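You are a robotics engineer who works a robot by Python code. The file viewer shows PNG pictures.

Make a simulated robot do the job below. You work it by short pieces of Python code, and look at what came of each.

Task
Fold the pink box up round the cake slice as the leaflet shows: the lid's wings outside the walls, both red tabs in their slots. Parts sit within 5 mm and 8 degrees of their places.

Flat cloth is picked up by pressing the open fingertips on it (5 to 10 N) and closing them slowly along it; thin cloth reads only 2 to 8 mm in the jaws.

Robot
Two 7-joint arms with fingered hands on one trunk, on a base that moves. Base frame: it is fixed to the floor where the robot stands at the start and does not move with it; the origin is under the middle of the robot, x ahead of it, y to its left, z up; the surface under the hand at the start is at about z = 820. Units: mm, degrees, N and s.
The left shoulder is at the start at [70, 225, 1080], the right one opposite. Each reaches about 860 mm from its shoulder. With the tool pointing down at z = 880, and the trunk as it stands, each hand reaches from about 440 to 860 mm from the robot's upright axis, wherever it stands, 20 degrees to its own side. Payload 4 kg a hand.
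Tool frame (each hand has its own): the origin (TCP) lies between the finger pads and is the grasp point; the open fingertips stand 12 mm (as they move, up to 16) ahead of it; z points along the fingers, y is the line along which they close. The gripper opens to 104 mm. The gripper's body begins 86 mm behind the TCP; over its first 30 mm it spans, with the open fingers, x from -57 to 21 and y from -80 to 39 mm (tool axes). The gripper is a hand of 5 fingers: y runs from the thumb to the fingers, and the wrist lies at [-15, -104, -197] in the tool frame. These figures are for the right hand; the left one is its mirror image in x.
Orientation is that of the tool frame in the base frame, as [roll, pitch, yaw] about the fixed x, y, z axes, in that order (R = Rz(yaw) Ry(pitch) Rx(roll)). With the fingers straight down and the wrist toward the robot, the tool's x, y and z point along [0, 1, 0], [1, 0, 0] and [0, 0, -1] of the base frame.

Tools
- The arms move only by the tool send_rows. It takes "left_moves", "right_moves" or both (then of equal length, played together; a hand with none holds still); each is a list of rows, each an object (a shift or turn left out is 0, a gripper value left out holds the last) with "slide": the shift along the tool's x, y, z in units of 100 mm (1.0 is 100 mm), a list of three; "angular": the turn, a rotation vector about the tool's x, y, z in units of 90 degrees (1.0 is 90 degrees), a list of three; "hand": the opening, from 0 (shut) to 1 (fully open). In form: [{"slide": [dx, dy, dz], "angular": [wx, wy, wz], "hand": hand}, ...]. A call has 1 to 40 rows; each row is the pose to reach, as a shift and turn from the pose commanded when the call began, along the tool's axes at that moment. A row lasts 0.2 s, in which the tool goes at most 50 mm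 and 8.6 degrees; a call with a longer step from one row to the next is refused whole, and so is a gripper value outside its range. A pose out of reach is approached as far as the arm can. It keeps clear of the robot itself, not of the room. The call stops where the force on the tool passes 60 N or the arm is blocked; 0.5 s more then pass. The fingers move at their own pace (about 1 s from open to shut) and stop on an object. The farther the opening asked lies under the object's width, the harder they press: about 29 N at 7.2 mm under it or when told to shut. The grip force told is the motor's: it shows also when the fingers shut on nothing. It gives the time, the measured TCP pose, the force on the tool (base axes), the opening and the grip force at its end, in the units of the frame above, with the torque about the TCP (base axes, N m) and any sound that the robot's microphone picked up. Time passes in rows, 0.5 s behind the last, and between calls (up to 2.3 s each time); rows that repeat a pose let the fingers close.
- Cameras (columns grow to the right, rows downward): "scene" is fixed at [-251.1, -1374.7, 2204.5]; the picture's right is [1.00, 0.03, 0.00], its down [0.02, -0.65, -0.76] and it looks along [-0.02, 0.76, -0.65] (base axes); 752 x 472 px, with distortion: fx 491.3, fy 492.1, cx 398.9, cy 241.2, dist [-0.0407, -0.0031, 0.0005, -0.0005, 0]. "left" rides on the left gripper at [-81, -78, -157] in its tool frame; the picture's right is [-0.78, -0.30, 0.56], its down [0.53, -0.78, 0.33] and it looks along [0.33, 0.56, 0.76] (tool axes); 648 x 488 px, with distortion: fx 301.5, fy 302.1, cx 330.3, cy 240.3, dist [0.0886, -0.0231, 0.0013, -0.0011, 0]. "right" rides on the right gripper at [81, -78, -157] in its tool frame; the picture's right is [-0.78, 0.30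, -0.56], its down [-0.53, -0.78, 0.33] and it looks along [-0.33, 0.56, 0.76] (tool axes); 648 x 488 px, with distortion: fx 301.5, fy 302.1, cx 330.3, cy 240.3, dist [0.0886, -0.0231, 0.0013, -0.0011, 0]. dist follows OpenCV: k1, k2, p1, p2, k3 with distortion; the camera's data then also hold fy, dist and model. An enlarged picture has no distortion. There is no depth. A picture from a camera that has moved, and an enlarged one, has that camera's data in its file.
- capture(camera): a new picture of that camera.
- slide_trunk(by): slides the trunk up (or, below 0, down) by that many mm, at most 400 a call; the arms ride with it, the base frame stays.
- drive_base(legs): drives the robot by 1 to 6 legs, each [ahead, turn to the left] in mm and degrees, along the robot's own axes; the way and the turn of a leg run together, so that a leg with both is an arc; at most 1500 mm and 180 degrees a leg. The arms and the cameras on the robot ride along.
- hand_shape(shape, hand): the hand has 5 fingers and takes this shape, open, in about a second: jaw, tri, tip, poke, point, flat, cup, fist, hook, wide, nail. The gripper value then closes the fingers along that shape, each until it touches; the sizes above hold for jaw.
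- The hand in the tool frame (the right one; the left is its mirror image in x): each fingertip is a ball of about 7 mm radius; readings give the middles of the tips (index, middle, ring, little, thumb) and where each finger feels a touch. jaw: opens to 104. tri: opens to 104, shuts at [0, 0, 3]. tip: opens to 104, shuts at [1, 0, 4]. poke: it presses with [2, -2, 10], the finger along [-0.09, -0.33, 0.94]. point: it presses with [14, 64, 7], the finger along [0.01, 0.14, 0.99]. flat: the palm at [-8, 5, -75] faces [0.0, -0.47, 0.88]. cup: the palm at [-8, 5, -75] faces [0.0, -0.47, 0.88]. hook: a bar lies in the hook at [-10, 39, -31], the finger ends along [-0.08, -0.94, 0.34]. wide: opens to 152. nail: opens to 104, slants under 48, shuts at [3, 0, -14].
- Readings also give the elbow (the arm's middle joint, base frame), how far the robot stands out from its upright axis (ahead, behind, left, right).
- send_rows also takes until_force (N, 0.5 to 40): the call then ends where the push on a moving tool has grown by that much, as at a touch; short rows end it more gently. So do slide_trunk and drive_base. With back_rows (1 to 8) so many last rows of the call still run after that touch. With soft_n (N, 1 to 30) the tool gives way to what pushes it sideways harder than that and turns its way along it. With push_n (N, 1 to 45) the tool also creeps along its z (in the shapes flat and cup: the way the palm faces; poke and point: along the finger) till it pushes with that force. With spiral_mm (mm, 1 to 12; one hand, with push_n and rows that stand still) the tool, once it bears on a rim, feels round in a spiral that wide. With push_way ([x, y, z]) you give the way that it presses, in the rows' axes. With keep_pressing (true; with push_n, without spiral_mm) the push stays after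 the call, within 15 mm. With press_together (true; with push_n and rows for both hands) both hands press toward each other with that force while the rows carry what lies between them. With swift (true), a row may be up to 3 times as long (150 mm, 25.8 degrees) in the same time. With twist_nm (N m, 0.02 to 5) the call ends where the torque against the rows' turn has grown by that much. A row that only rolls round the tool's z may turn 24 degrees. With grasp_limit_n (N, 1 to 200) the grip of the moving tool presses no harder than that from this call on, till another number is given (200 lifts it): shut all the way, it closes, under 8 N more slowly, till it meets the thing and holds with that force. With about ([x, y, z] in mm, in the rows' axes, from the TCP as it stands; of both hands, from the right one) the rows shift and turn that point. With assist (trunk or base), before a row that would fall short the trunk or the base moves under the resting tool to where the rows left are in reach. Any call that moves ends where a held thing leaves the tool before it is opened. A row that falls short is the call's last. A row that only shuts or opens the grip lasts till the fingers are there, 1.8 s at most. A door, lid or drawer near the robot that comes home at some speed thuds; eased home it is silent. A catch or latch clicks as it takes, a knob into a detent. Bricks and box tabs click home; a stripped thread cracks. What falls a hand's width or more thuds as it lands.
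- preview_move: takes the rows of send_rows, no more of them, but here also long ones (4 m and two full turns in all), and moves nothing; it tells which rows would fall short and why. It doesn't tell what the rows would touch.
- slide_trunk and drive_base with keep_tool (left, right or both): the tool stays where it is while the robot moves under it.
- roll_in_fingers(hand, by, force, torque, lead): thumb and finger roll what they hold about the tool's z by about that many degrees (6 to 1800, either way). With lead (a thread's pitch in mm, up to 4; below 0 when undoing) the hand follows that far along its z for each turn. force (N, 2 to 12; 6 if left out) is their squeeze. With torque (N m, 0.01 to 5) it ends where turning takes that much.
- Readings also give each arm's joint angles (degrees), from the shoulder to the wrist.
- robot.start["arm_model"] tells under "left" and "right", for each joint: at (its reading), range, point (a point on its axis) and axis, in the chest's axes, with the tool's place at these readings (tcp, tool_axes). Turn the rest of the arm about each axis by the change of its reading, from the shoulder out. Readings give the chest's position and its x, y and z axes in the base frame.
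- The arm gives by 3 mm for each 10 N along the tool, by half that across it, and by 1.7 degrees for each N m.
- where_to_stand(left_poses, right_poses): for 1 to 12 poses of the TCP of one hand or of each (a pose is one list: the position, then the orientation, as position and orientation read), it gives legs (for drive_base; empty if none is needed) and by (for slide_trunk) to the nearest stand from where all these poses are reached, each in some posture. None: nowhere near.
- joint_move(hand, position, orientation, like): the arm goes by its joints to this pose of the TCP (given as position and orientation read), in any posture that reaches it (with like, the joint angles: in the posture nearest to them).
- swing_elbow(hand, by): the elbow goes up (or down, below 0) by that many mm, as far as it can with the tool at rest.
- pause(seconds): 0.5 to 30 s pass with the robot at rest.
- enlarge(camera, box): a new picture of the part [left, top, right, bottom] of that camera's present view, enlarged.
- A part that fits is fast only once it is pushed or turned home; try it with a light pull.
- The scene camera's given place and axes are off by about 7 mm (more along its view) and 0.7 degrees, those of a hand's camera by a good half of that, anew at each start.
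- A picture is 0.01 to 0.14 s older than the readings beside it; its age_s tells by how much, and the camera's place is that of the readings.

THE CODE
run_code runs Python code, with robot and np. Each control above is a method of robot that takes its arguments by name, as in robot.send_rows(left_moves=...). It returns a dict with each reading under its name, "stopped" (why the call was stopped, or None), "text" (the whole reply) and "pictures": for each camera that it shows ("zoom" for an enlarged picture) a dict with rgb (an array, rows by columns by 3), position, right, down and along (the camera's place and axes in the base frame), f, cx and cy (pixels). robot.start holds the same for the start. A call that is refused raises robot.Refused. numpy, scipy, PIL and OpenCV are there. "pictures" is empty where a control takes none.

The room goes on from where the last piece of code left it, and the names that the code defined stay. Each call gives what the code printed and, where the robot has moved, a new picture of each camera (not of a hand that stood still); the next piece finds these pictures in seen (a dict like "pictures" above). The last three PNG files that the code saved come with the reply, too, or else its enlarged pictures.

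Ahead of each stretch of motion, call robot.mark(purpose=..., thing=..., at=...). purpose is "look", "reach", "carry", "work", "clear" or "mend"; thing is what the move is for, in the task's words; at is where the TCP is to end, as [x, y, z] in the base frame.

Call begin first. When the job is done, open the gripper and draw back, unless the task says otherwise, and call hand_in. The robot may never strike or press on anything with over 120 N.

Request:
begin()

```text
The code runs in /workdir/runs/start0.
time: 0.0
left_position: [459.5, 401.7, 1074.9]
left_orientation: [-180.0, 0.0, 89.9]
left_wrist_force: [-0.1, -0.2, 0.2]
left_torque: [0.0, -0.01, 0.02]
left_grip_width: 103.6
left_grip_force: 0.1
left_shape: jaw
left_fingertips: [[-6.0, 57.4, 3.2], [11.7, 59.3, 3.5], [27.8, 59.9, -0.3], [42.4, 57.1, -18.9], [0.4, -60.0, 1.9]]
left_joint angles: [61.1, 68.3, -13.7, 111.3, 75.2, -107.8, 26.2]
left_elbow: [190.1, 531.5, 1034.6]
right_position: [583.1, -100.0, 1097.3]
right_orientation: [-180.0, 0.0, 90.0]
right_wrist_force: [0.5, 0.3, 0.4]
right_torque: [0.01, 0.0, 0.0]
right_grip_width: 103.6
right_grip_force: 0.1
right_shape: jaw
right_fingertips: [[6.5, 58.2, 3.7], [-11.4, 58.6, 3.7], [-28.3, 59.1, -0.1], [-42.5, 55.9, -19.1], [-0.1, -58.9, 1.5]]
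right_joint angles: [100.4, 27.4, -65.4, 91.9, -113.5, 101.4, -123.0]
right_elbow: [361.3, -362.4, 1143.1]
trunk travel left (down, up): [-575.0, 365.0]
robot x, y, heading: [1.7, -2.0, -0.1]
stands out: [659.0, 270.0, 606.0, 437.0]
chest position: [0.6, -0.4, 1079.7]
chest axes: [[1.0, 0.0, -0.0002], [0.0, 1.0, -0.0001], [0.0002, 0.0001, 1.0]]
at 0 s; pictures: scene, right, left
```

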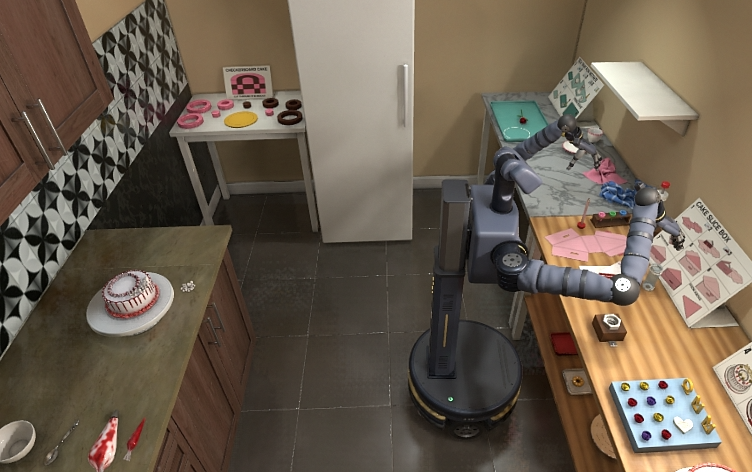

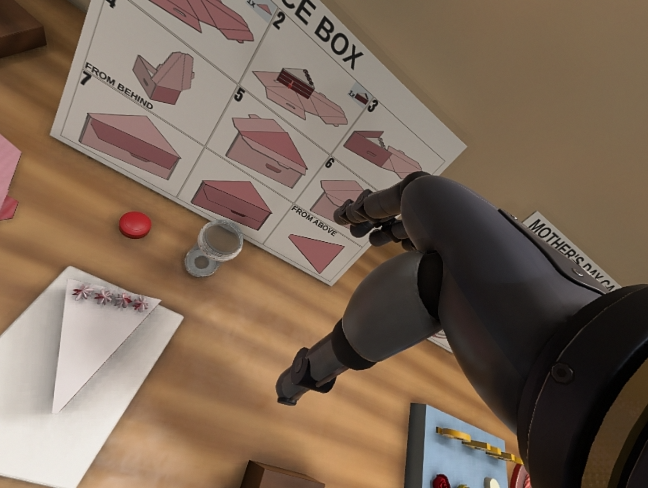

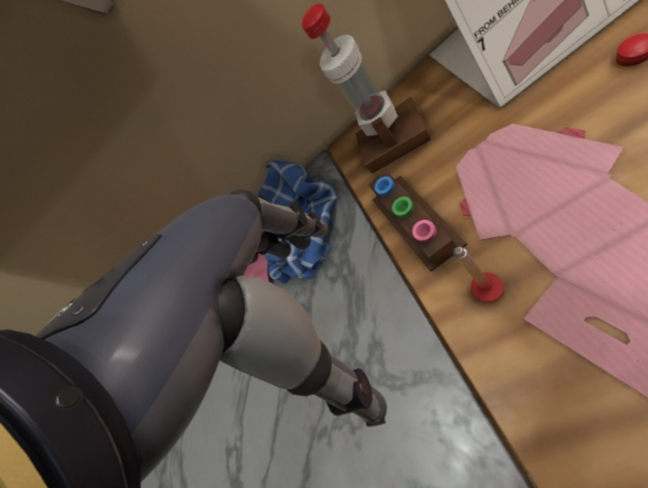

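```python
from PIL import Image
import json
print(robot.start.keys())
for k,v in robot.start['pictures'].items():
    print(k,{a:b for a,b in v.items() if a!='rgb'})
def save(p,name): Image.fromarray(p['rgb']).save(name)
r=robot.enlarge(camera='scene',box=[650,185,752,335]); save(r['pictures']['zoom'],'a.png'); print(r['text'])
r=robot.enlarge(camera='right',box=[40,0,480,300]); save(r['pictures']['zoom'],'b.png')
r=robot.enlarge(camera='scene',box=[530,190,680,310]); save(r['pictures']['zoom'],'c.png')
print({a:b for a,b in r['pictures']['zoom'].items() if a!='rgb'}, r['pictures']['zoom']['rgb'].shape)
```

```text
dict_keys(['stopped', 'text', 'time', 'left_position', 'left_orientation', 'left_wrist_force', 'left_torque', 'left_grip_width', 'left_grip_force', 'left_shape', 'left_fingertips', 'left_joint angles', 'left_elbow', 'right_position', 'right_orientation', 'right_wrist_force', 'right_torque', 'right_grip_width', 'right_grip_force', 'right_shape', 'right_fingertips', 'right_joint angles', 'right_elbow', 'trunk travel left (down, up)', 'robot x, y, heading', 'stands out', 'chest position', 'chest axes', 'pictures', 'arm_model'])
scene {'position': array([ -251.1, -1374.7,  2204.5]), 'right': array([0.9995, 0.0321, 0.    ]), 'down': array([ 0.021 , -0.6528, -0.7573]), 'along': array([-0.0243,  0.7569, -0.6531]), 'f': 491.3, 'cx': 398.9, 'cy': 241.2, 'fy': 492.1, 'dist': array([-0.0407, -0.0031,  0.0005, -0.0005,  0.    ]), 'model': 'radial', 'age_s': 0.031}
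right {'position': array([ 505.5,  -18.4, 1255.4]), 'right': array([ 0.2951, -0.7764,  0.5569]), 'down': array([-0.7771, -0.5342, -0.3328]), 'along': array([ 0.5559, -0.3345, -0.761 ]), 'f': 301.5, 'cx': 330.3, 'cy': 240.3, 'fy': 302.1, 'dist': array([ 0.0886, -0.0231,  0.0013, -0.0011,  0.    ]), 'model': 'radial', 'age_s': 0.038}
left {'position': array([ 382.3,  321.6, 1232.8]), 'right': array([-0.2958, -0.7766, -0.5562]), 'down': array([-0.7775,  0.534 , -0.3321]), 'along': array([ 0.555 ,  0.3342, -0.7618]), 'f': 301.5, 'cx': 330.3, 'cy': 240.3, 'fy': 302.1, 'dist': array([ 0.0886, -0.0231,  0.0013, -0.0011,  0.    ]), 'model': 'radial', 'age_s': 0.024}
3.07 times; it has an f, cx and cy of its own
{'position': array([ -251.1, -1374.7,  2204.5]), 'right': array([0.9995, 0.0321, 0.    ]), 'down': array([ 0.021 , -0.6528, -0.7573]), 'along': array([-0.0243,  0.7569, -0.6531]), 'f': 1904.3, 'cx': -432.6, 'cy': 201.4, 'age_s': 0.031} (472, 752, 3)
at 0 s; pictures: a.png, b.png, c.png
```

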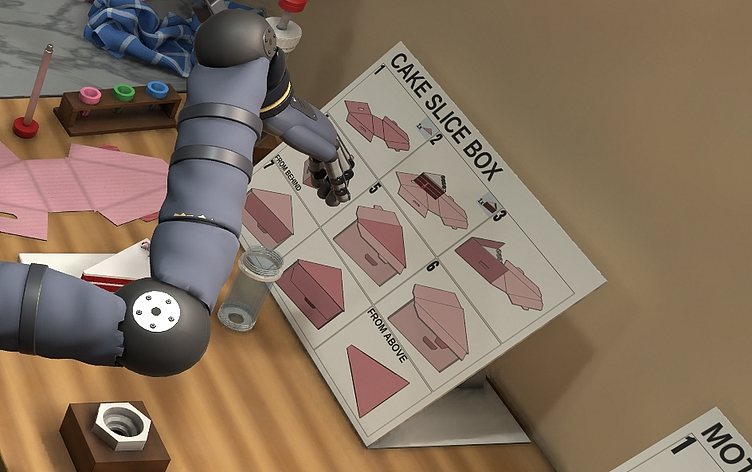

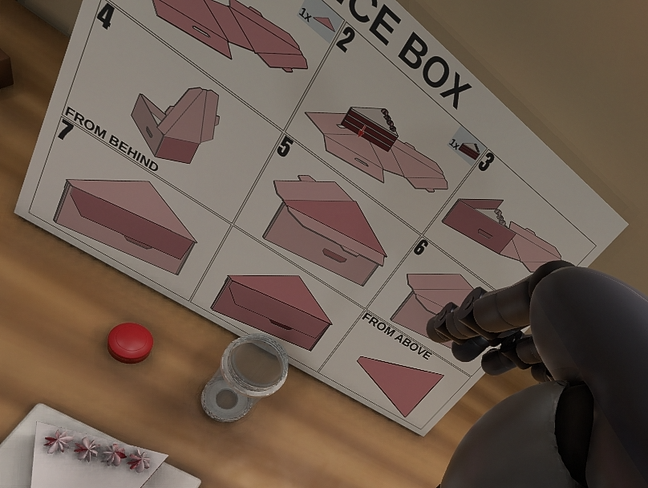

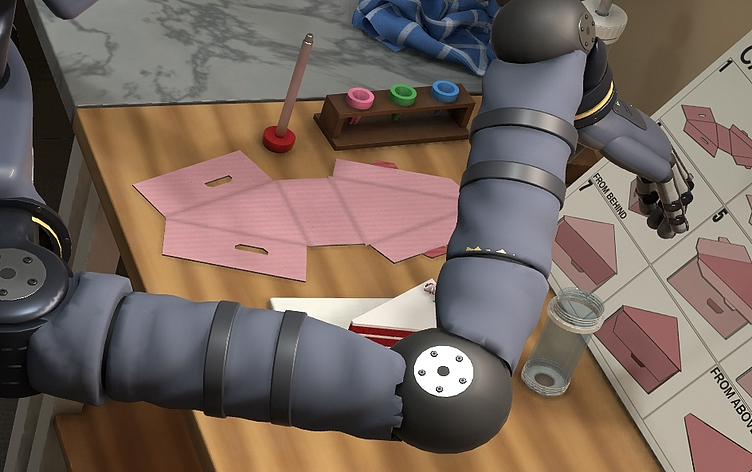

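```python
import cv2
def grid(imgs,cols,name):
    h=max(i.shape[0] for i in imgs); w=max(i.shape[1] for i in imgs)
    rows=(len(imgs)+cols-1)//cols
    G=np.zeros((rows*h,cols*w,3),np.uint8)
    for k,i in enumerate(imgs):
        G[(k//cols)*h:(k//cols)*h+i.shape[0],(k%cols)*w:(k%cols)*w+i.shape[1]]=i
    Image.fromarray(G).save(name)
def Z(cam,box): return robot.enlarge(camera=cam,box=list(box))['pictures']['zoom']
def br(i,g=1.5): return np.clip(i.astype(float)*g,0,255).astype(np.uint8)
zs=[Z('right',b) for b in ([150,0,280,70],[240,45,375,145],[335,100,445,185],[110,35,220,118])]
grid([br(z['rgb']) for z in zs],2,'a.png')
zs=[Z('right',b) for b in ([210,100,330,195],[295,160,395,235],[70,100,190,190],[180,165,290,245])]
grid([br(z['rgb']) for z in zs],2,'b.png')
zs=[Z('scene',b) for b in ([680,205,725,240],[690,230,735,275],[675,245,720,285],[690,265,735,305])]
grid([br(z['rgb'],1.3) for z in zs],2,'c.png')
```

```text
at 0 s; pictures: a.png, b.png, c.png
```

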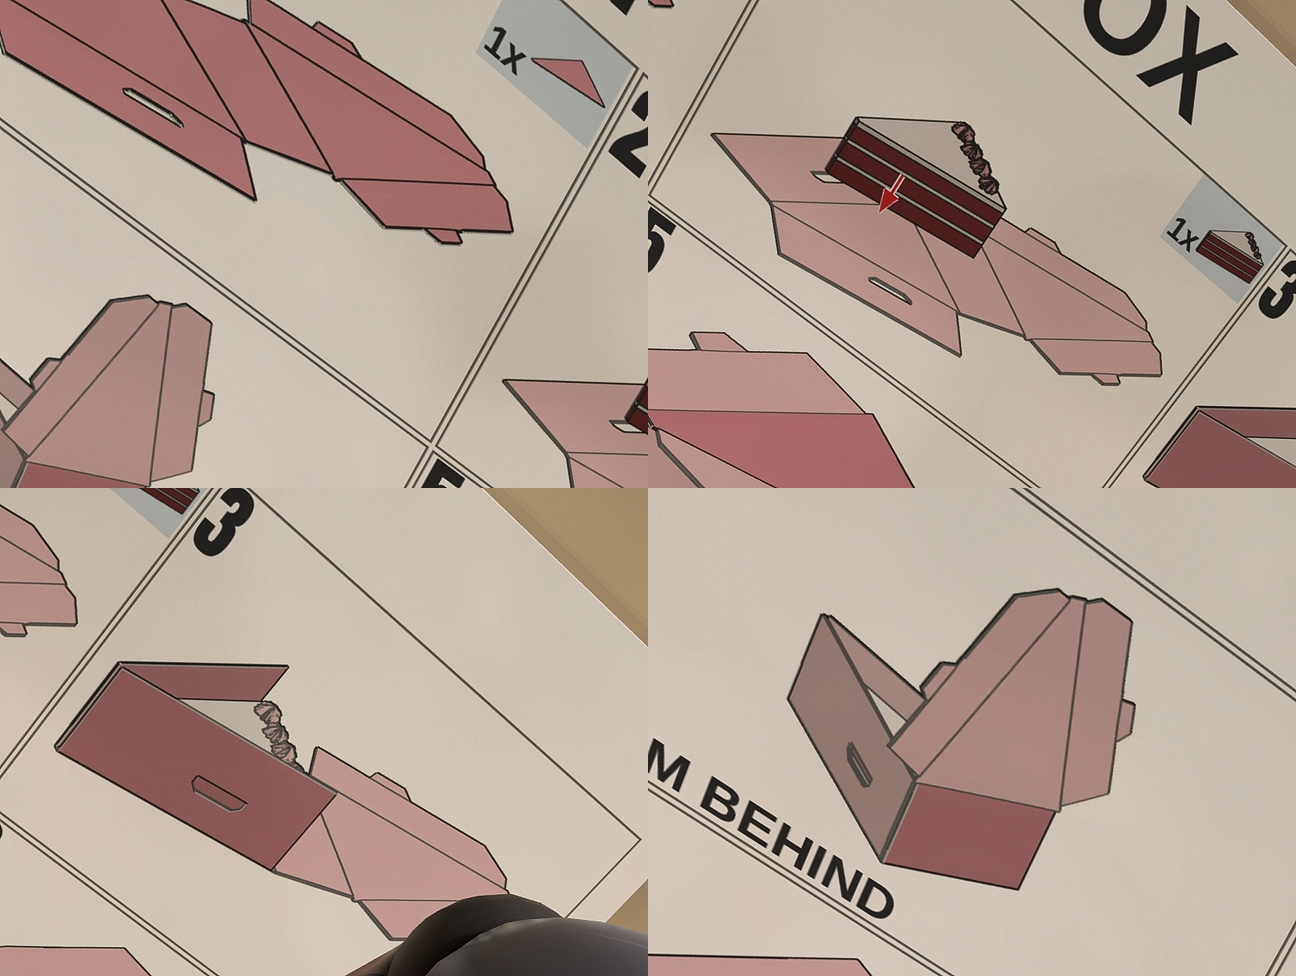

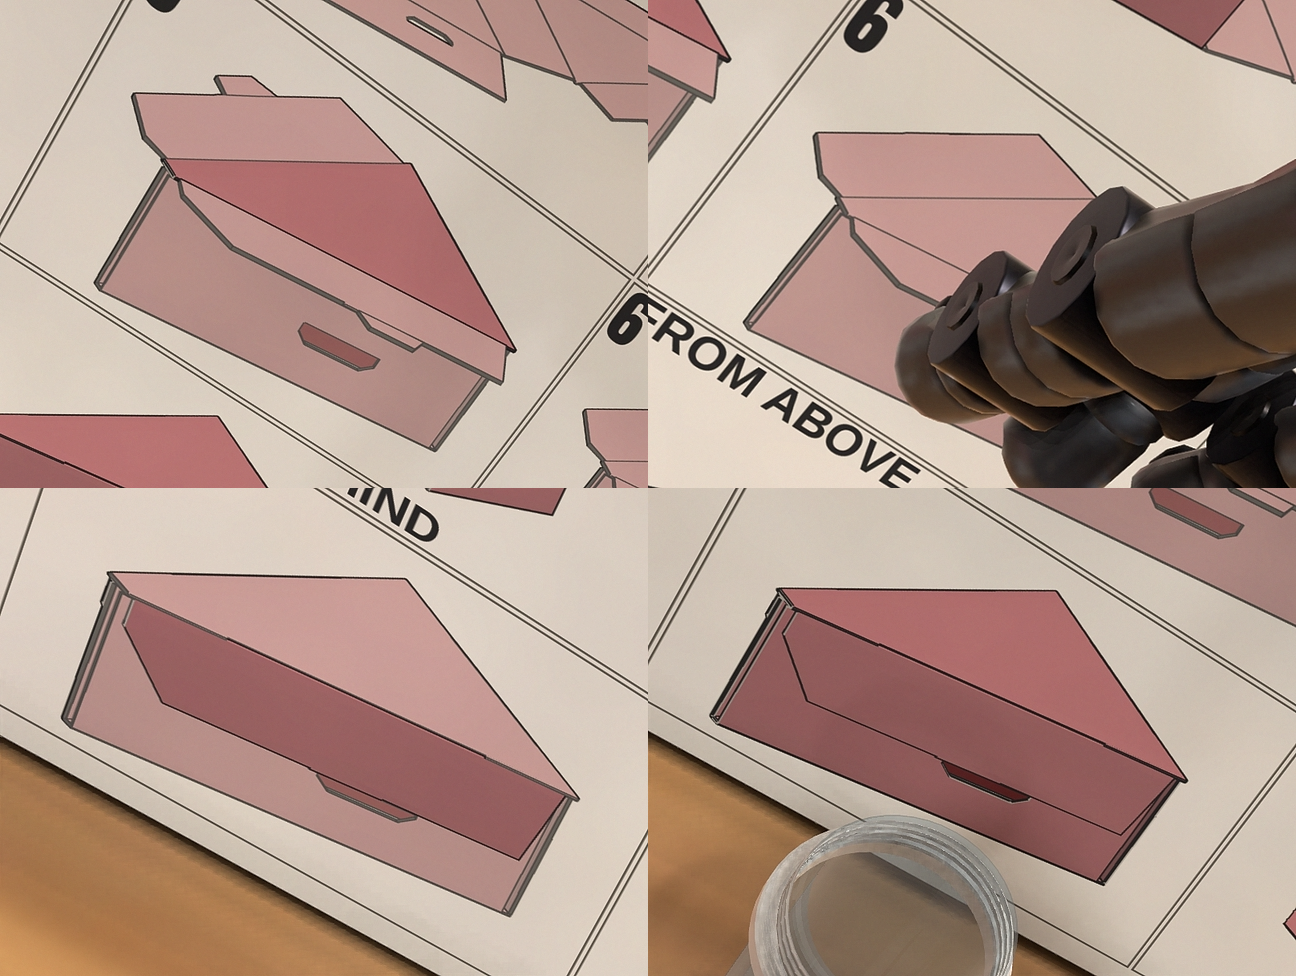

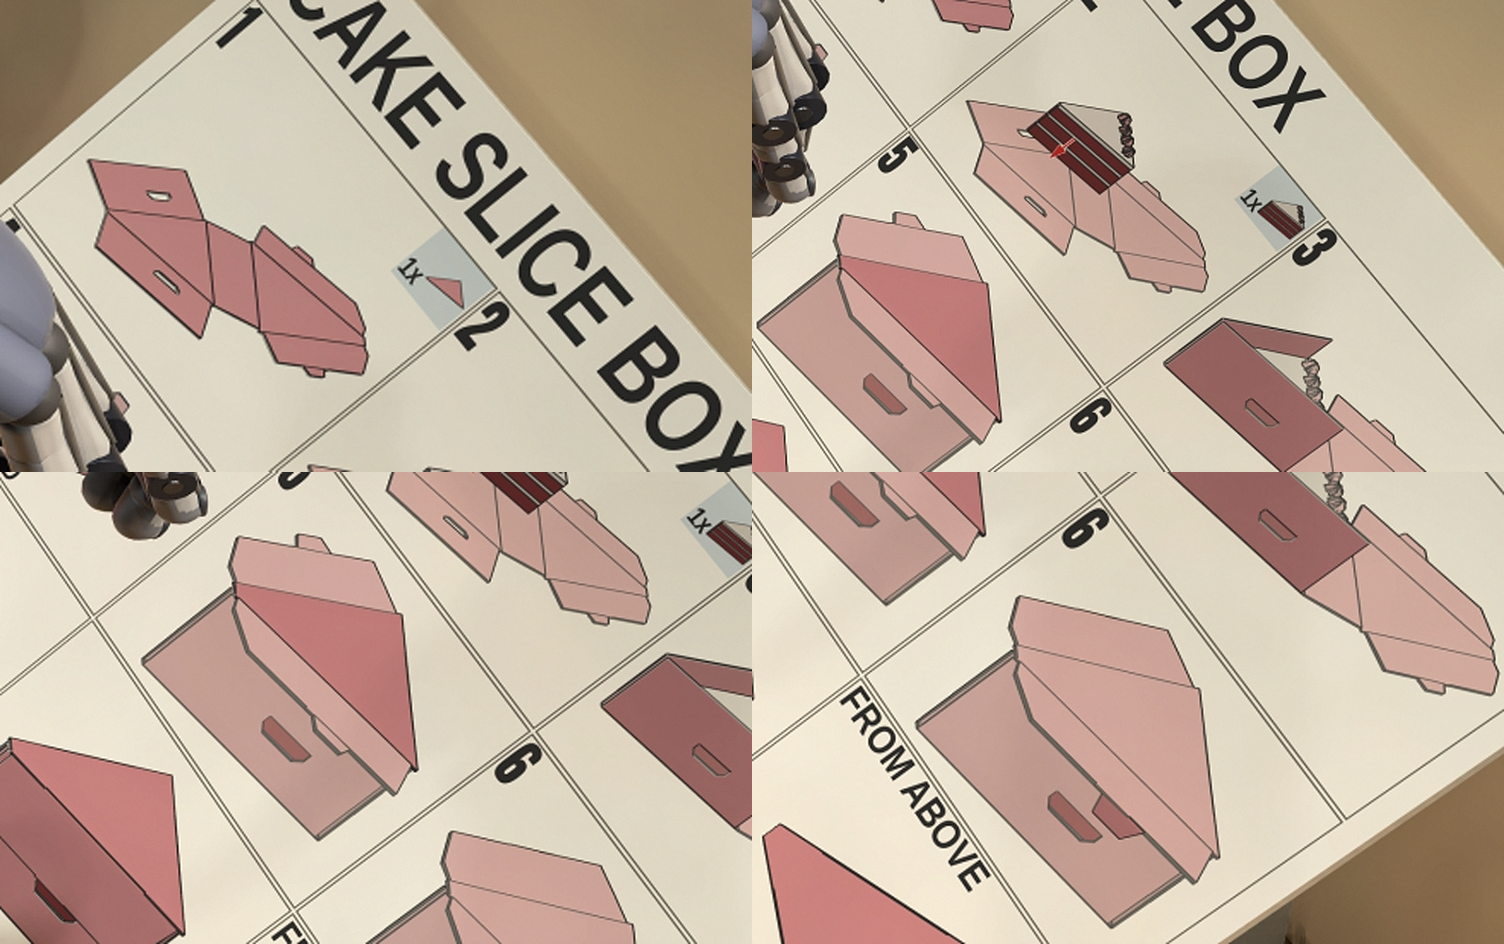

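```python
from scipy.spatial.transform import Rotation as Rot
def proj(p,P):
    P=np.atleast_2d(np.array(P,float)); d=P-p['position']
    x=d@p['right']; y=d@p['down']; z=d@p['along']
    x=x/z; y=y/z
    if 'dist' in p and p['dist'] is not None:
        k1,k2,p1,p2,k3=p['dist']; r2=x*x+y*y; s=1+k1*r2+k2*r2**2+k3*r2**3
        x,y=x*s+2*p1*x*y+p2*(r2+2*x*x), y*s+p1*(r2+2*y*y)+2*p2*x*y
    return np.stack([p['f']*x+p['cx'],p.get('fy',p['f'])*y+p['cy']],-1)
def ray(p,u,v):
    x=(u-p['cx'])/p['f']; y=(v-p['cy'])/p.get('fy',p['f'])
    if 'dist' in p and p['dist'] is not None:
        q=cv2.undistortPoints(np.array([[[x,y]]],float),np.eye(3),np.array(p['dist']))[0,0]; x,y=q
    d=x*p['right']+y*p['down']+p['along']; return d/np.linalg.norm(d)
def onz(p,u,v,z):
    d=ray(p,u,v); t=(z-p['position'][2])/d[2]; return p['position']+t*d
def tri(obs):
    A=np.zeros((3,3)); b=np.zeros(3)
    for p,u,v in obs:
        d=ray(p,u,v); M=np.eye(3)-np.outer(d,d); A+=M; b+=M@p['position']
    X=np.linalg.solve(A,b)
    return X,[round(float(np.linalg.norm(np.cross(X-p['position'],ray(p,u,v)))),1) for p,u,v in obs]
def top(p,z,x0,x1,y0,y1,s=2,gridstep=50):
    # picture: up = +x, left = +y
    xs=x1-np.arange(int((x1-x0)*s))/s; ys=y1-np.arange(int((y1-y0)*s))/s
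    X,Y=np.meshgrid(xs,ys,indexing='ij')
    uv=proj(p,np.stack([X.ravel(),Y.ravel(),np.full(X.size,z)],-1)).astype(np.float32)
    im=cv2.remap(p['rgb'],uv[:,0].reshape(X.shape),uv[:,1].reshape(X.shape),cv2.INTER_CUBIC)
    im=np.ascontiguousarray(im)
    if gridstep:
        for x in range(int(np.ceil(x0/gridstep))*gridstep,int(x1),gridstep):
            r=int((x1-x)*s); cv2.line(im,(0,r),(im.shape[1],r),(0,255,255),1); cv2.putText(im,str(x),(2,r-2),0,0.4,(255,255,0),1)
        for y in range(int(np.ceil(y0/gridstep))*gridstep,int(y1),gridstep):
            c=int((y1-y)*s); cv2.line(im,(c,0),(c,im.shape[0]),(0,255,255),1); cv2.putText(im,str(y),(c+2,12),0,0.4,(255,255,0),1)
    return im
S0=robot.start['pictures']
zS=Z('scene',[535,205,655,295]); zL=Z('left',[430,100,648,420]); zR=Z('right',[0,240,230,488])
Image.fromarray(zS['rgb']).save('a.png')
grid([top(zS,820,300,850,-150,350,1.5),top(S0['left'],820,300,850,-150,350,1.5),top(S0['right'],820,300,850,-150,350,1.5)],3,'b.png')
grid([zL['rgb'],zR['rgb']],2,'c.png')
print(json.dumps(robot.start['arm_model'],default=lambda a:np.array(a).tolist()))
```

```text
{"left": {"at": [61.1, 68.31, -13.7, 111.34, 75.22, -107.77, 26.15], "range": [[-66.0, 170.0], [-23.0, 147.0], [-147.0, 147.0], [2.0, 144.0], [-164.0, 164.0], [-115.0, 115.0], [-172.0, 172.0]], "point": [[69.8, 154.9, 0.1], [69.8, 224.9, 0.1], [101.8, 316.9, -17.6], [189.8, 529.8, -43.9], [250.2, 504.8, 33.4], [355.3, 416.3, 193.2], [388.4, 416.3, 149.3]], "axis": [[0.0, -1.0, -0.0001], [0.4832, -0.0001, 0.8755], [-0.3235, -0.9292, 0.1784], [0.676, -0.3589, -0.6436], [-0.499, 0.4198, -0.7582], [-0.3519, -0.8976, -0.2654], [-0.6019, -0.0002, 0.7986]], "slides": [false, false, false, false, false, false, false], "tcp": [459.8, 401.3, -4.0], "tool_axes": [[-0.0001, 1.0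, 0.0001], [1.0, 0.0001, 0.0001], [0.0001, 0.0001, -1.0]]}, "right": {"at": [100.39, 27.39, -65.38, 91.89, -113.54, 101.42, -123.01], "range": [[-66.0, 170.0], [-23.0, 147.0], [-147.0, 147.0], [2.0, 144.0], [-164.0, 164.0], [-115.0, 115.0], [-172.0, 172.0]], "point": [[69.8, -155.1, 0.1], [69.8, -225.1, 0.0], [156.3, -270.7, 15.9], [364.7, -360.8, 62.6], [412.9, -288.0, 113.7], [477.7, -114.7, 214.8], [510.8, -114.7, 170.9]], "axis": [[0.0, -1.0, -0.0001], [0.1805, 0.0001, -0.9836], [0.8733, -0.4601, 0.1602], [-0.3526, -0.3699, 0.8596], [0.3073, 0.8219, 0.4797], [-0.6696, 0.5449, -0.5047], [0.602, 0.0001, -0.7985]], "slides": [false, false, false, false, false, false, false], "tcp": [582.1, -99.7, 17.6], "tool_axes": [[0.0, 1.0, 0.0001], [1.0, 0.0, 0.0002], [0.0002, 0.0001, -1.0]]}}
at 0 s; pictures: a.png, c.png
```

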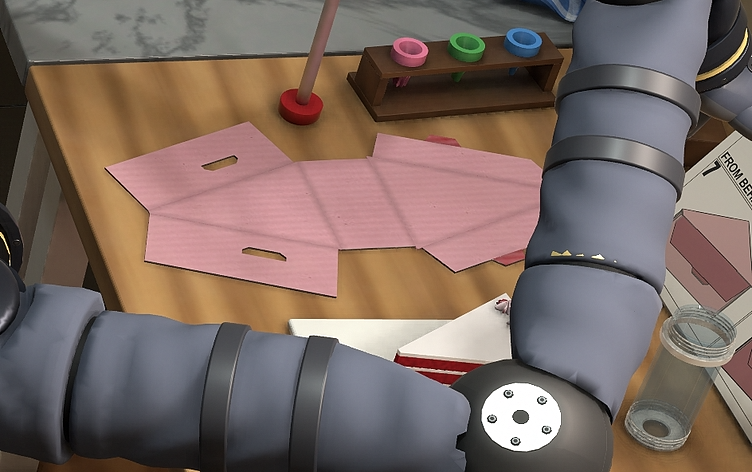

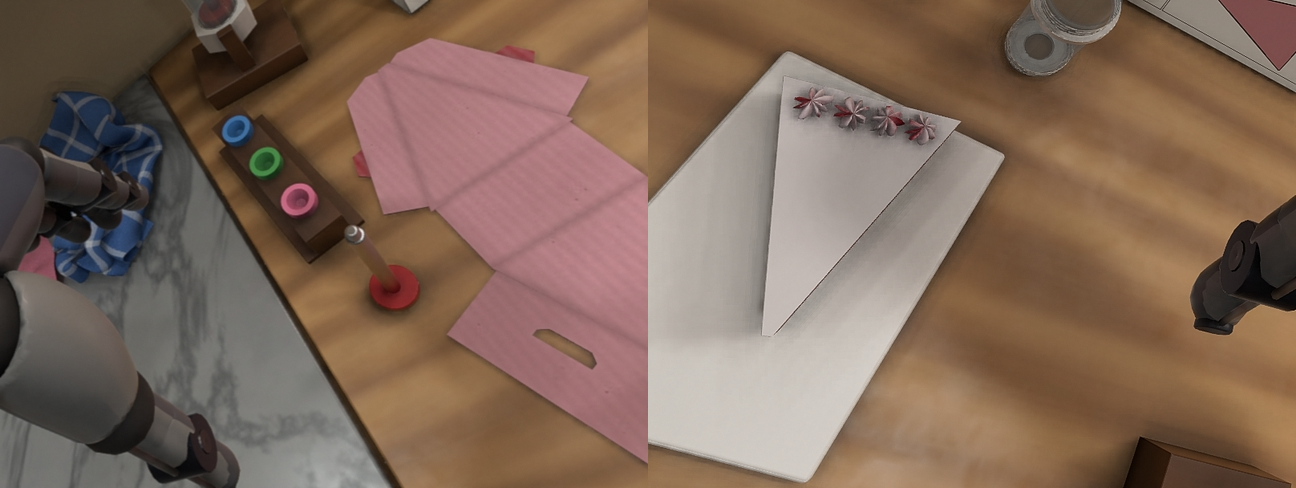

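View /workdir/runs/start0/b.png

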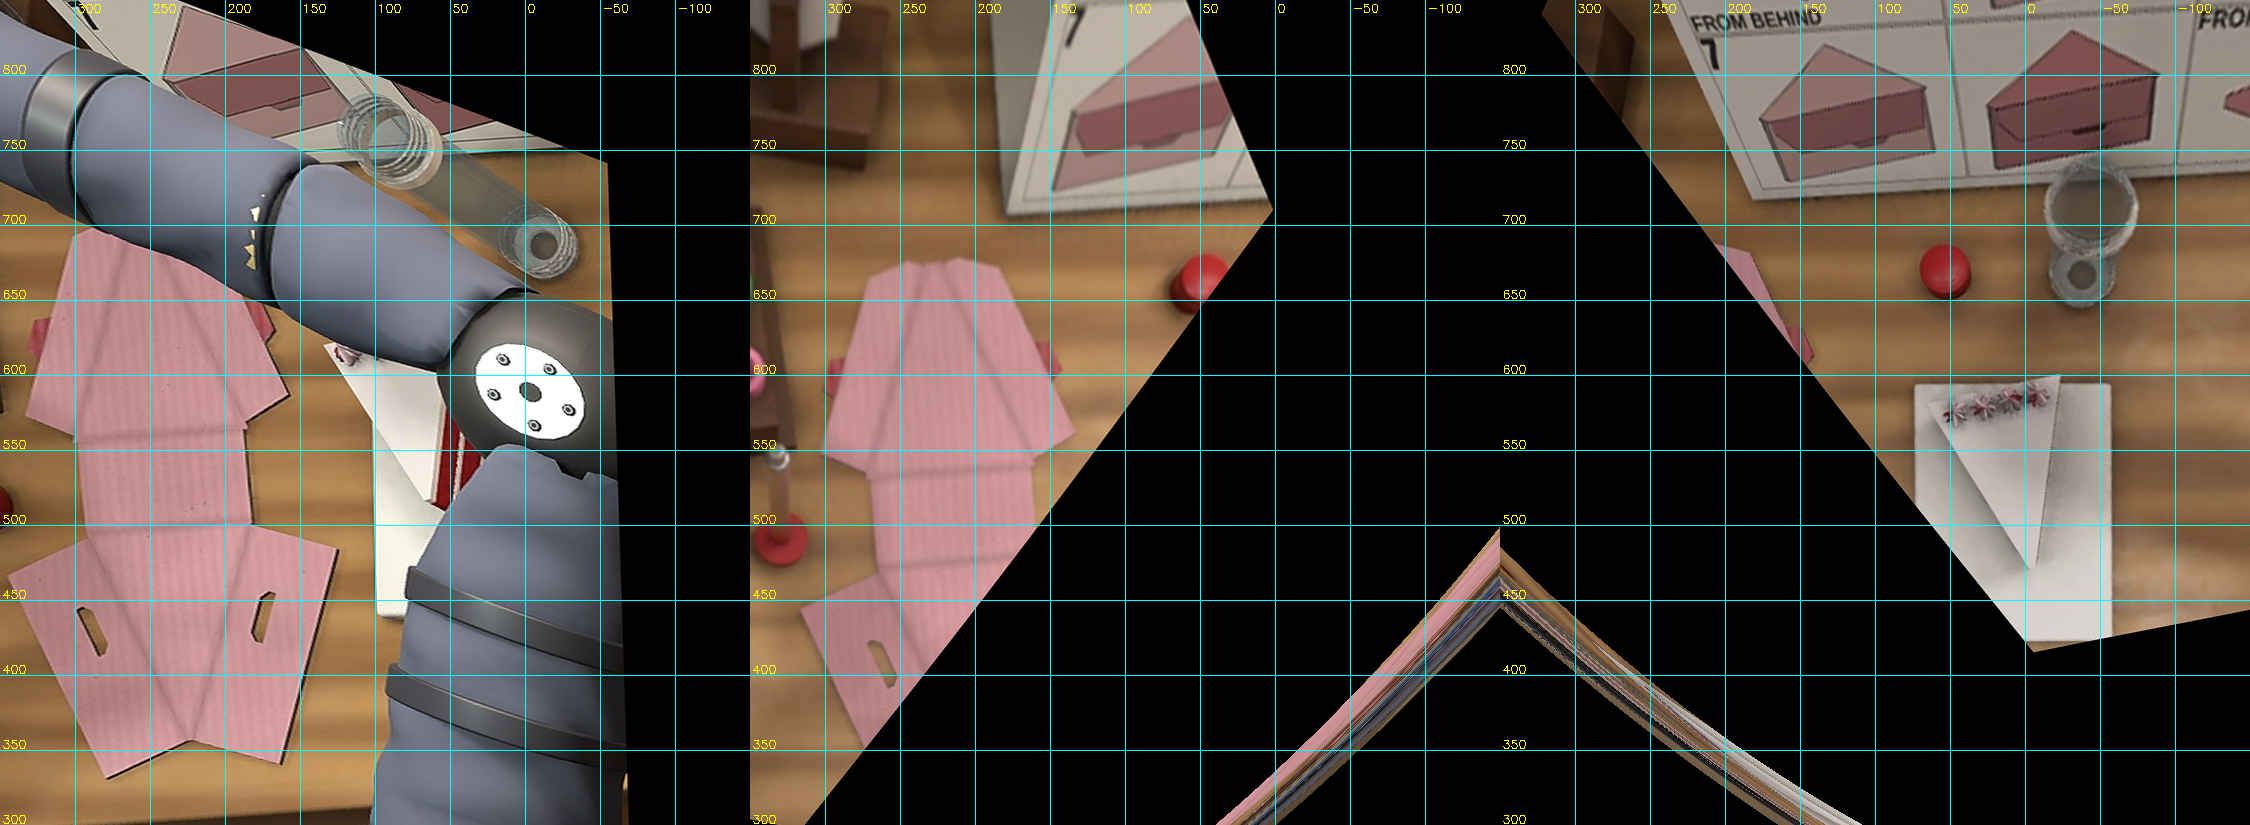

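```python
zs1=[Z('scene',b) for b in ([540,222,600,266],[585,222,645,266],[545,244,595,266],[575,255,635,290])]
grid([z['rgb'] for z in zs1],2,'a.png')
zl1=[Z('left',b) for b in ([445,110,555,250],[540,110,648,200],[510,260,648,400],[490,190,648,300])]
grid([br(z['rgb'],1.2) for z in zl1],2,'b.png')
zr1=[Z('right',b) for b in ([0,125,70,230],[40,255,190,340],[20,350,120,430])]
grid([br(z['rgb'],1.2) for z in zr1],2,'c.png')
```

```text
at 0 s; pictures: a.png, b.png, c.png
```

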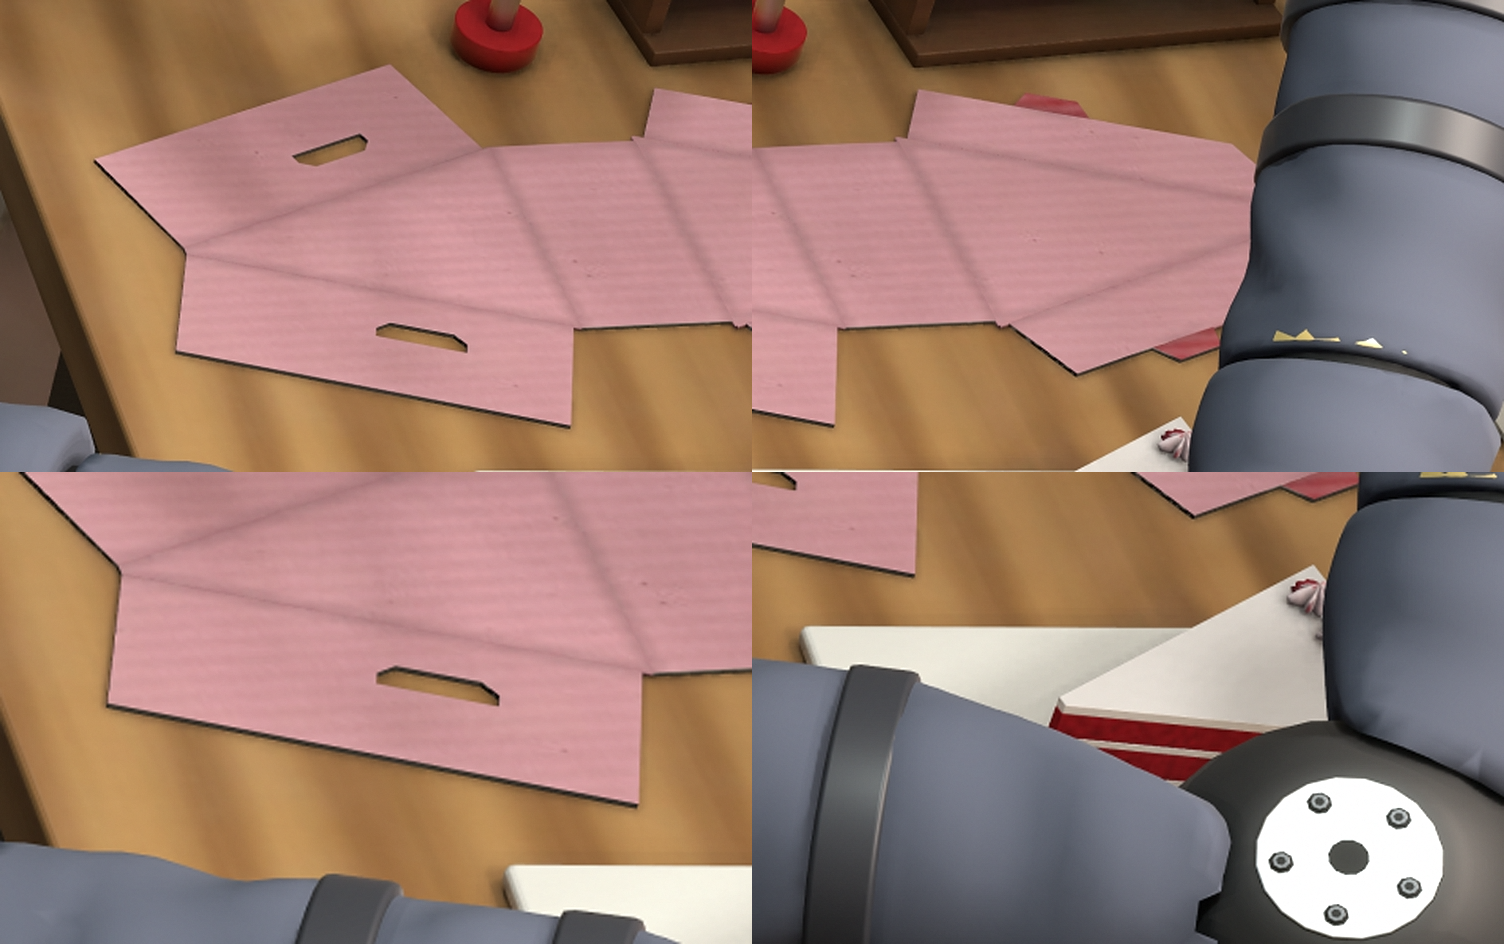

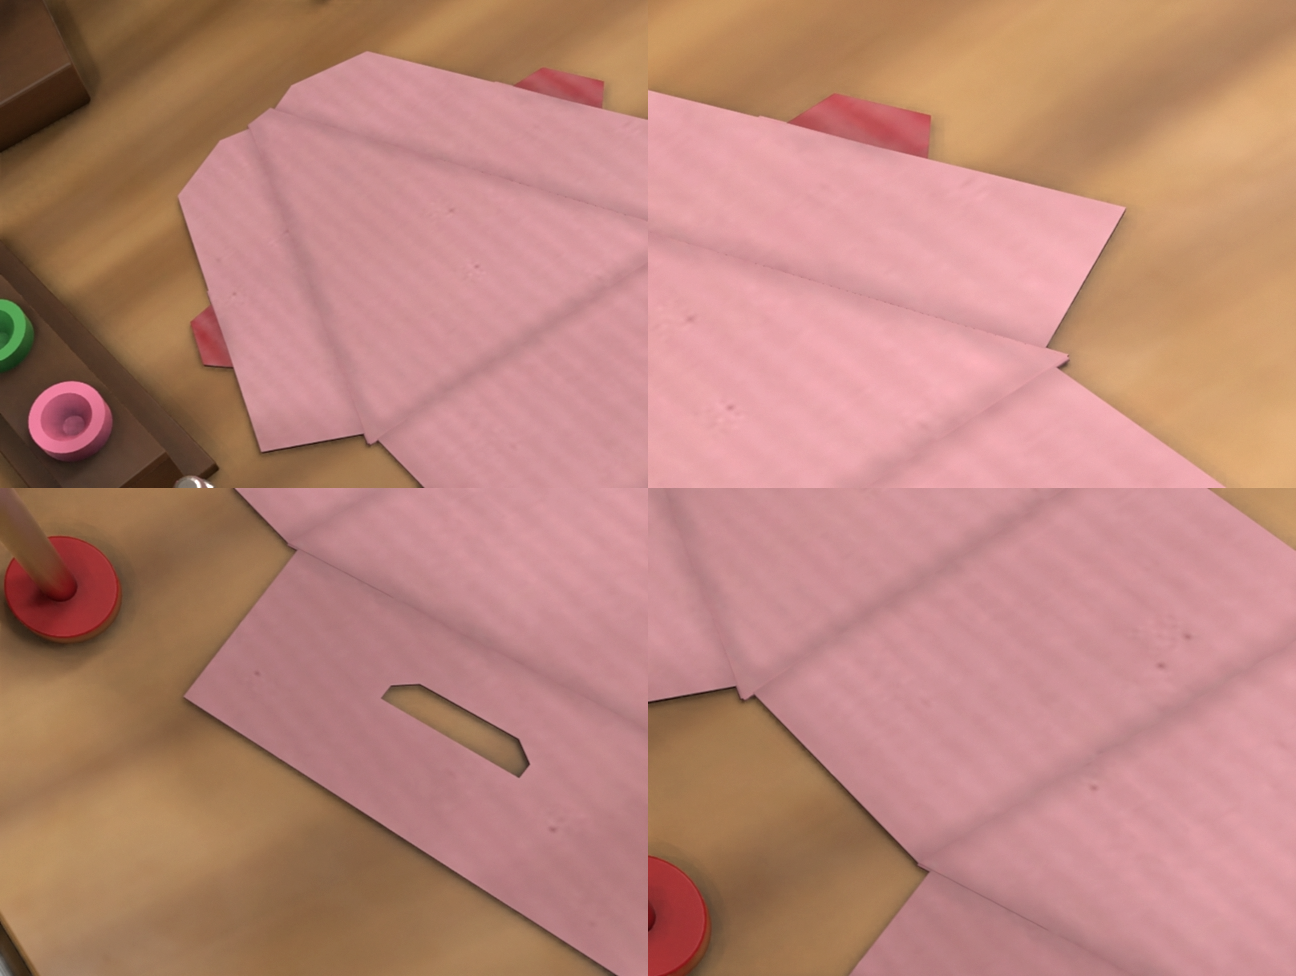

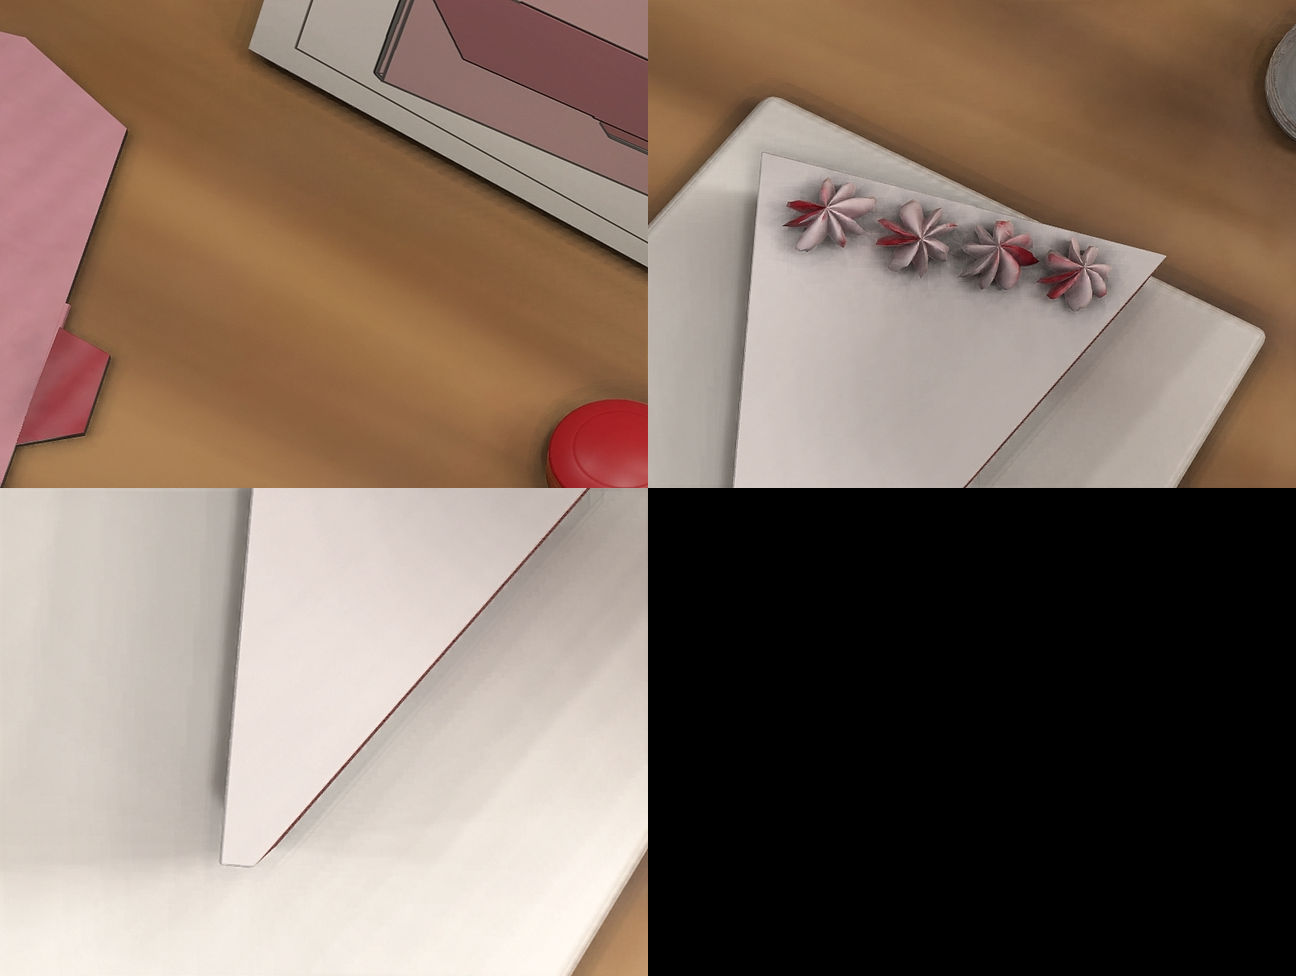

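```python
from scipy.optimize import least_squares
OBS=[] # (name, camkey, pic, u, v)
def add(cam,p,d,ox=0,oy=0):
    for k,(u,v) in d.items(): OBS.append((k,cam,p,u-ox,v-oy))
add('scene',zs1[0],dict(LWfo=(94,160),LWbo=(390,64),LWbh=(483,147),RWfo=(176,350),RWbo=(571,425),RWbh=(574,326),apexL=(185,249),apexR=(186,255),FbR=(581,328),
    LS1=(367,142),LS2=(360,134),LS6=(292,156),RS1=(467,351),RS6=(376,335)))
add('scene',zs1[1],dict(LidL=(895,138),LGbh=(908,138),LGbo=(919,89),LGfo=(1233,144),LT2=(1023,94),LT3=(1077,101),RGbo=(1077,373),RGbh=(1011,323),LidR=(1001,325),RT2=(1180,360)),752)
add('left',zl1[0],dict(RGfo=(367,51),RGch=(293,85),RGfh=(277,109),TipR=(271,108),TipL=(248,126),LGch=(219,141),LGfo=(178,197),LT4=(209,306),LT3=(191,323),LT2=(203,366),LT1=(232,368),LGbo=(261,451),LGbh=(364,433),LidL=(370,443),RT3=(544,68),RT2=(604,81)))
add('left',zl1[1],dict(RT4=(787,123),RT3=(835,94),RT2=(932,115),RT1=(928,157),RGbo=(1125,207),RGbh=(1046,348),LidR=(1068,355)),648)
add('left',zl1[2],dict(LWbo=(184,696),LWbh=(296,550),LS1=(381,697),LS2=(391,685),LS3=(420,684),LS4=(520,739),LS5=(529,765),LS6=(520,777),FbL=(289,544)),0,488)
add('right',zr1[0],dict(RGch=(26,37),RGfo=(126,128),RT4=(60,328),RT3=(110,356),RT2=(85,434),RT1=(17,444)))
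def corr(p,c):
    # c: 3 shift, 3 rot (deg), in the camera's own axes
    A=np.stack([p['right'],p['down'],p['along']],1)
    U,_,Vt=np.linalg.svd(A); A=U@Vt
    q=dict(p); q['position']=p['position']+A@c[:3]; B=A@Rot.from_rotvec(np.radians(c[3:])).as_matrix()
    q['right'],q['down'],q['along']=B.T; return q
def bundle(OBS,zprior=lambda n:(823,6),verbose=True):
    names=sorted({o[0] for o in OBS}); cams=['scene','left','right']
    x0=[np.zeros(18)]
    for n in names:
        o=[o for o in OBS if o[0]==n][-1]; x0.append(onz(o[2],o[3],o[4],zprior(n)[0]))
    x0=np.concatenate(x0)
    def f(x):
        C={c:x[6*i:6*i+6] for i,c in enumerate(cams)}; P={n:x[18+3*i:21+3*i] for i,n in enumerate(names)}
        r=[]; cache={}
        for n,c,p,u,v in OBS:
            if id(p) not in cache: cache[id(p)]=corr(p,C[c])
            q=cache[id(p)]
            d=np.linalg.norm(P[n]-q['position'])
            r+=list((proj(q,P[n])[0]-[u,v])*d/q['f']/0.4)
        r+=list(C['scene']/[5,5,9,.45,.45,.45])+list(C['left']/[2.5,2.5,4,.3,.3,.3])+list(C['right']/[2.5,2.5,4,.3,.3,.3])
        for n in names: z,s=zprior(n); r.append((P[n][2]-z)/s)
        return np.array(r)
    s=least_squares(f,x0,loss='soft_l1',f_scale=2); x=s.x
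    C={c:x[6*i:6*i+6] for i,c in enumerate(cams)}; P={n:x[18+3*i:21+3*i] for i,n in enumerate(names)}
    if verbose:
        for c in C: print(c,C[c].round(2))
        res=s.fun[:2*len(OBS)].reshape(-1,2)*0.4
        for n in names: print(n,P[n].round(1),[(o[1][0],round(float(np.linalg.norm(res[i])),1)) for i,o in enumerate(OBS) if o[0]==n])
    return C,P
C,P=bundle(OBS,lambda n:(823,10))
```

```text
scene [-0.35  0.75  5.27 -0.27 -0.24  0.42]
left [-1.55 -2.42 -2.61  0.24 -0.2  -0.25]
right [-0.86  1.28 -1.35 -0.09 -0.11 -0.17]
FbL [474.7 264.2 823. ] [('l', 0.0)]
FbR [483. 154. 823.] [('s', 0.0)]
LGbh [539.3 271.1 821.9] [('s', 0.2), ('l', 0.2)]
LGbo [552.3 302.5 822.1] [('s', 0.0), ('l', 0.0)]
LGch [680.8 244.3 823. ] [('l', 0.0)]
LGfo [669.6 270.  821.9] [('s', 0.2), ('l', 0.2)]
LS1 [426.5 270.2 818.1] [('s', 2.1), ('l', 0.9)]
LS2 [426.5 267.6 824.4] [('s', 3.0), ('l', 1.0)]
LS3 [424.6 261.  823. ] [('l', 0.0)]
LS4 [402.8 250.6 823. ] [('l', 0.0)]
LS5 [396.4 253.1 823. ] [('l', 0.0)]
LS6 [394.6 256.5 821.7] [('s', 0.0), ('l', 0.0)]
LT1 [587.3 293.3 823. ] [('l', 0.0)]
LT2 [595.  301.4 821.2] [('s', 0.4), ('l', 0.4)]
LT3 [614.3 295.5 822.4] [('s', 0.2), ('l', 0.2)]
LT4 [616.  286.4 823. ] [('l', 0.0)]
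LWbh [472.5 263.5 821.9] [('s', 0.1), ('l', 0.1)]
LWbo [447.5 315.5 822. ] [('s', 0.1), ('l', 0.1)]
LWfo [313.9 250.8 823. ] [('s', 0.0)]
LidL [534.8 271.7 821.4] [('s', 0.3), ('l', 0.3)]
LidR [544.8 158.2 821.9] [('s', 0.2), ('l', 0.2)]
RGbh [548.8 159.6 821.7] [('s', 0.6), ('l', 0.5)]
RGbo [566.5 131.1 822. ] [('s', 0.1), ('l', 0.1)]
RGch [683.9 209.8 822.4] [('l', 0.2), ('r', 0.2)]
RGfh [677.7 220.2 823. ] [('l', 0.0)]
RGfo [676.8 182.5 822.4] [('l', 0.2), ('r', 0.2)]
RS1 [435.7 139.8 823. ] [('s', 0.0)]
RS6 [402.8 148.3 823. ] [('s', 0.0)]
RT1 [600.2 146.6 822.5] [('l', 0.0), ('r', 0.0)]
RT2 [608.8 139.7 821.9] [('s', 0.5), ('l', 0.3), ('l', 0.2), ('r', 0.0)]
RT3 [626.8 148.2 821.9] [('l', 0.2), ('l', 0.2), ('r', 0.0)]
RT4 [627.3 158.9 821.9] [('l', 0.1), ('r', 0.1)]
RWbh [480.5 155.1 823. ] [('s', 0.0)]
RWbo [464.8  98.9 823. ] [('s', 0.0)]
RWfo [323.8 138.  823. ] [('s', 0.0)]
TipL [678.8 232.4 823. ] [('l', 0.0)]
TipR [679.8 221.6 823. ] [('l', 0.0)]
apexL [339.4 197.2 823. ] [('s', 0.0)]
apexR [339.  193.7 823. ] [('s', 0.0)]
at 0 s; pictures: none, as the robot has not moved
```

```python
a=[Z('right',[262,335,352,415]),Z('right',[325,170,435,260]),Z('left',[315,355,405,435]),Z('left',[240,185,340,275])]
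grid([br(z['rgb'],2.2) for z in a],2,'a.png')
a=[Z('scene',[655,215,700,255]),Z('scene',[555,110,620,175])]
grid([br(z['rgb'],1.3) for z in a],2,'b.png')
```

```text
at 0 s; pictures: a.png, b.png
```

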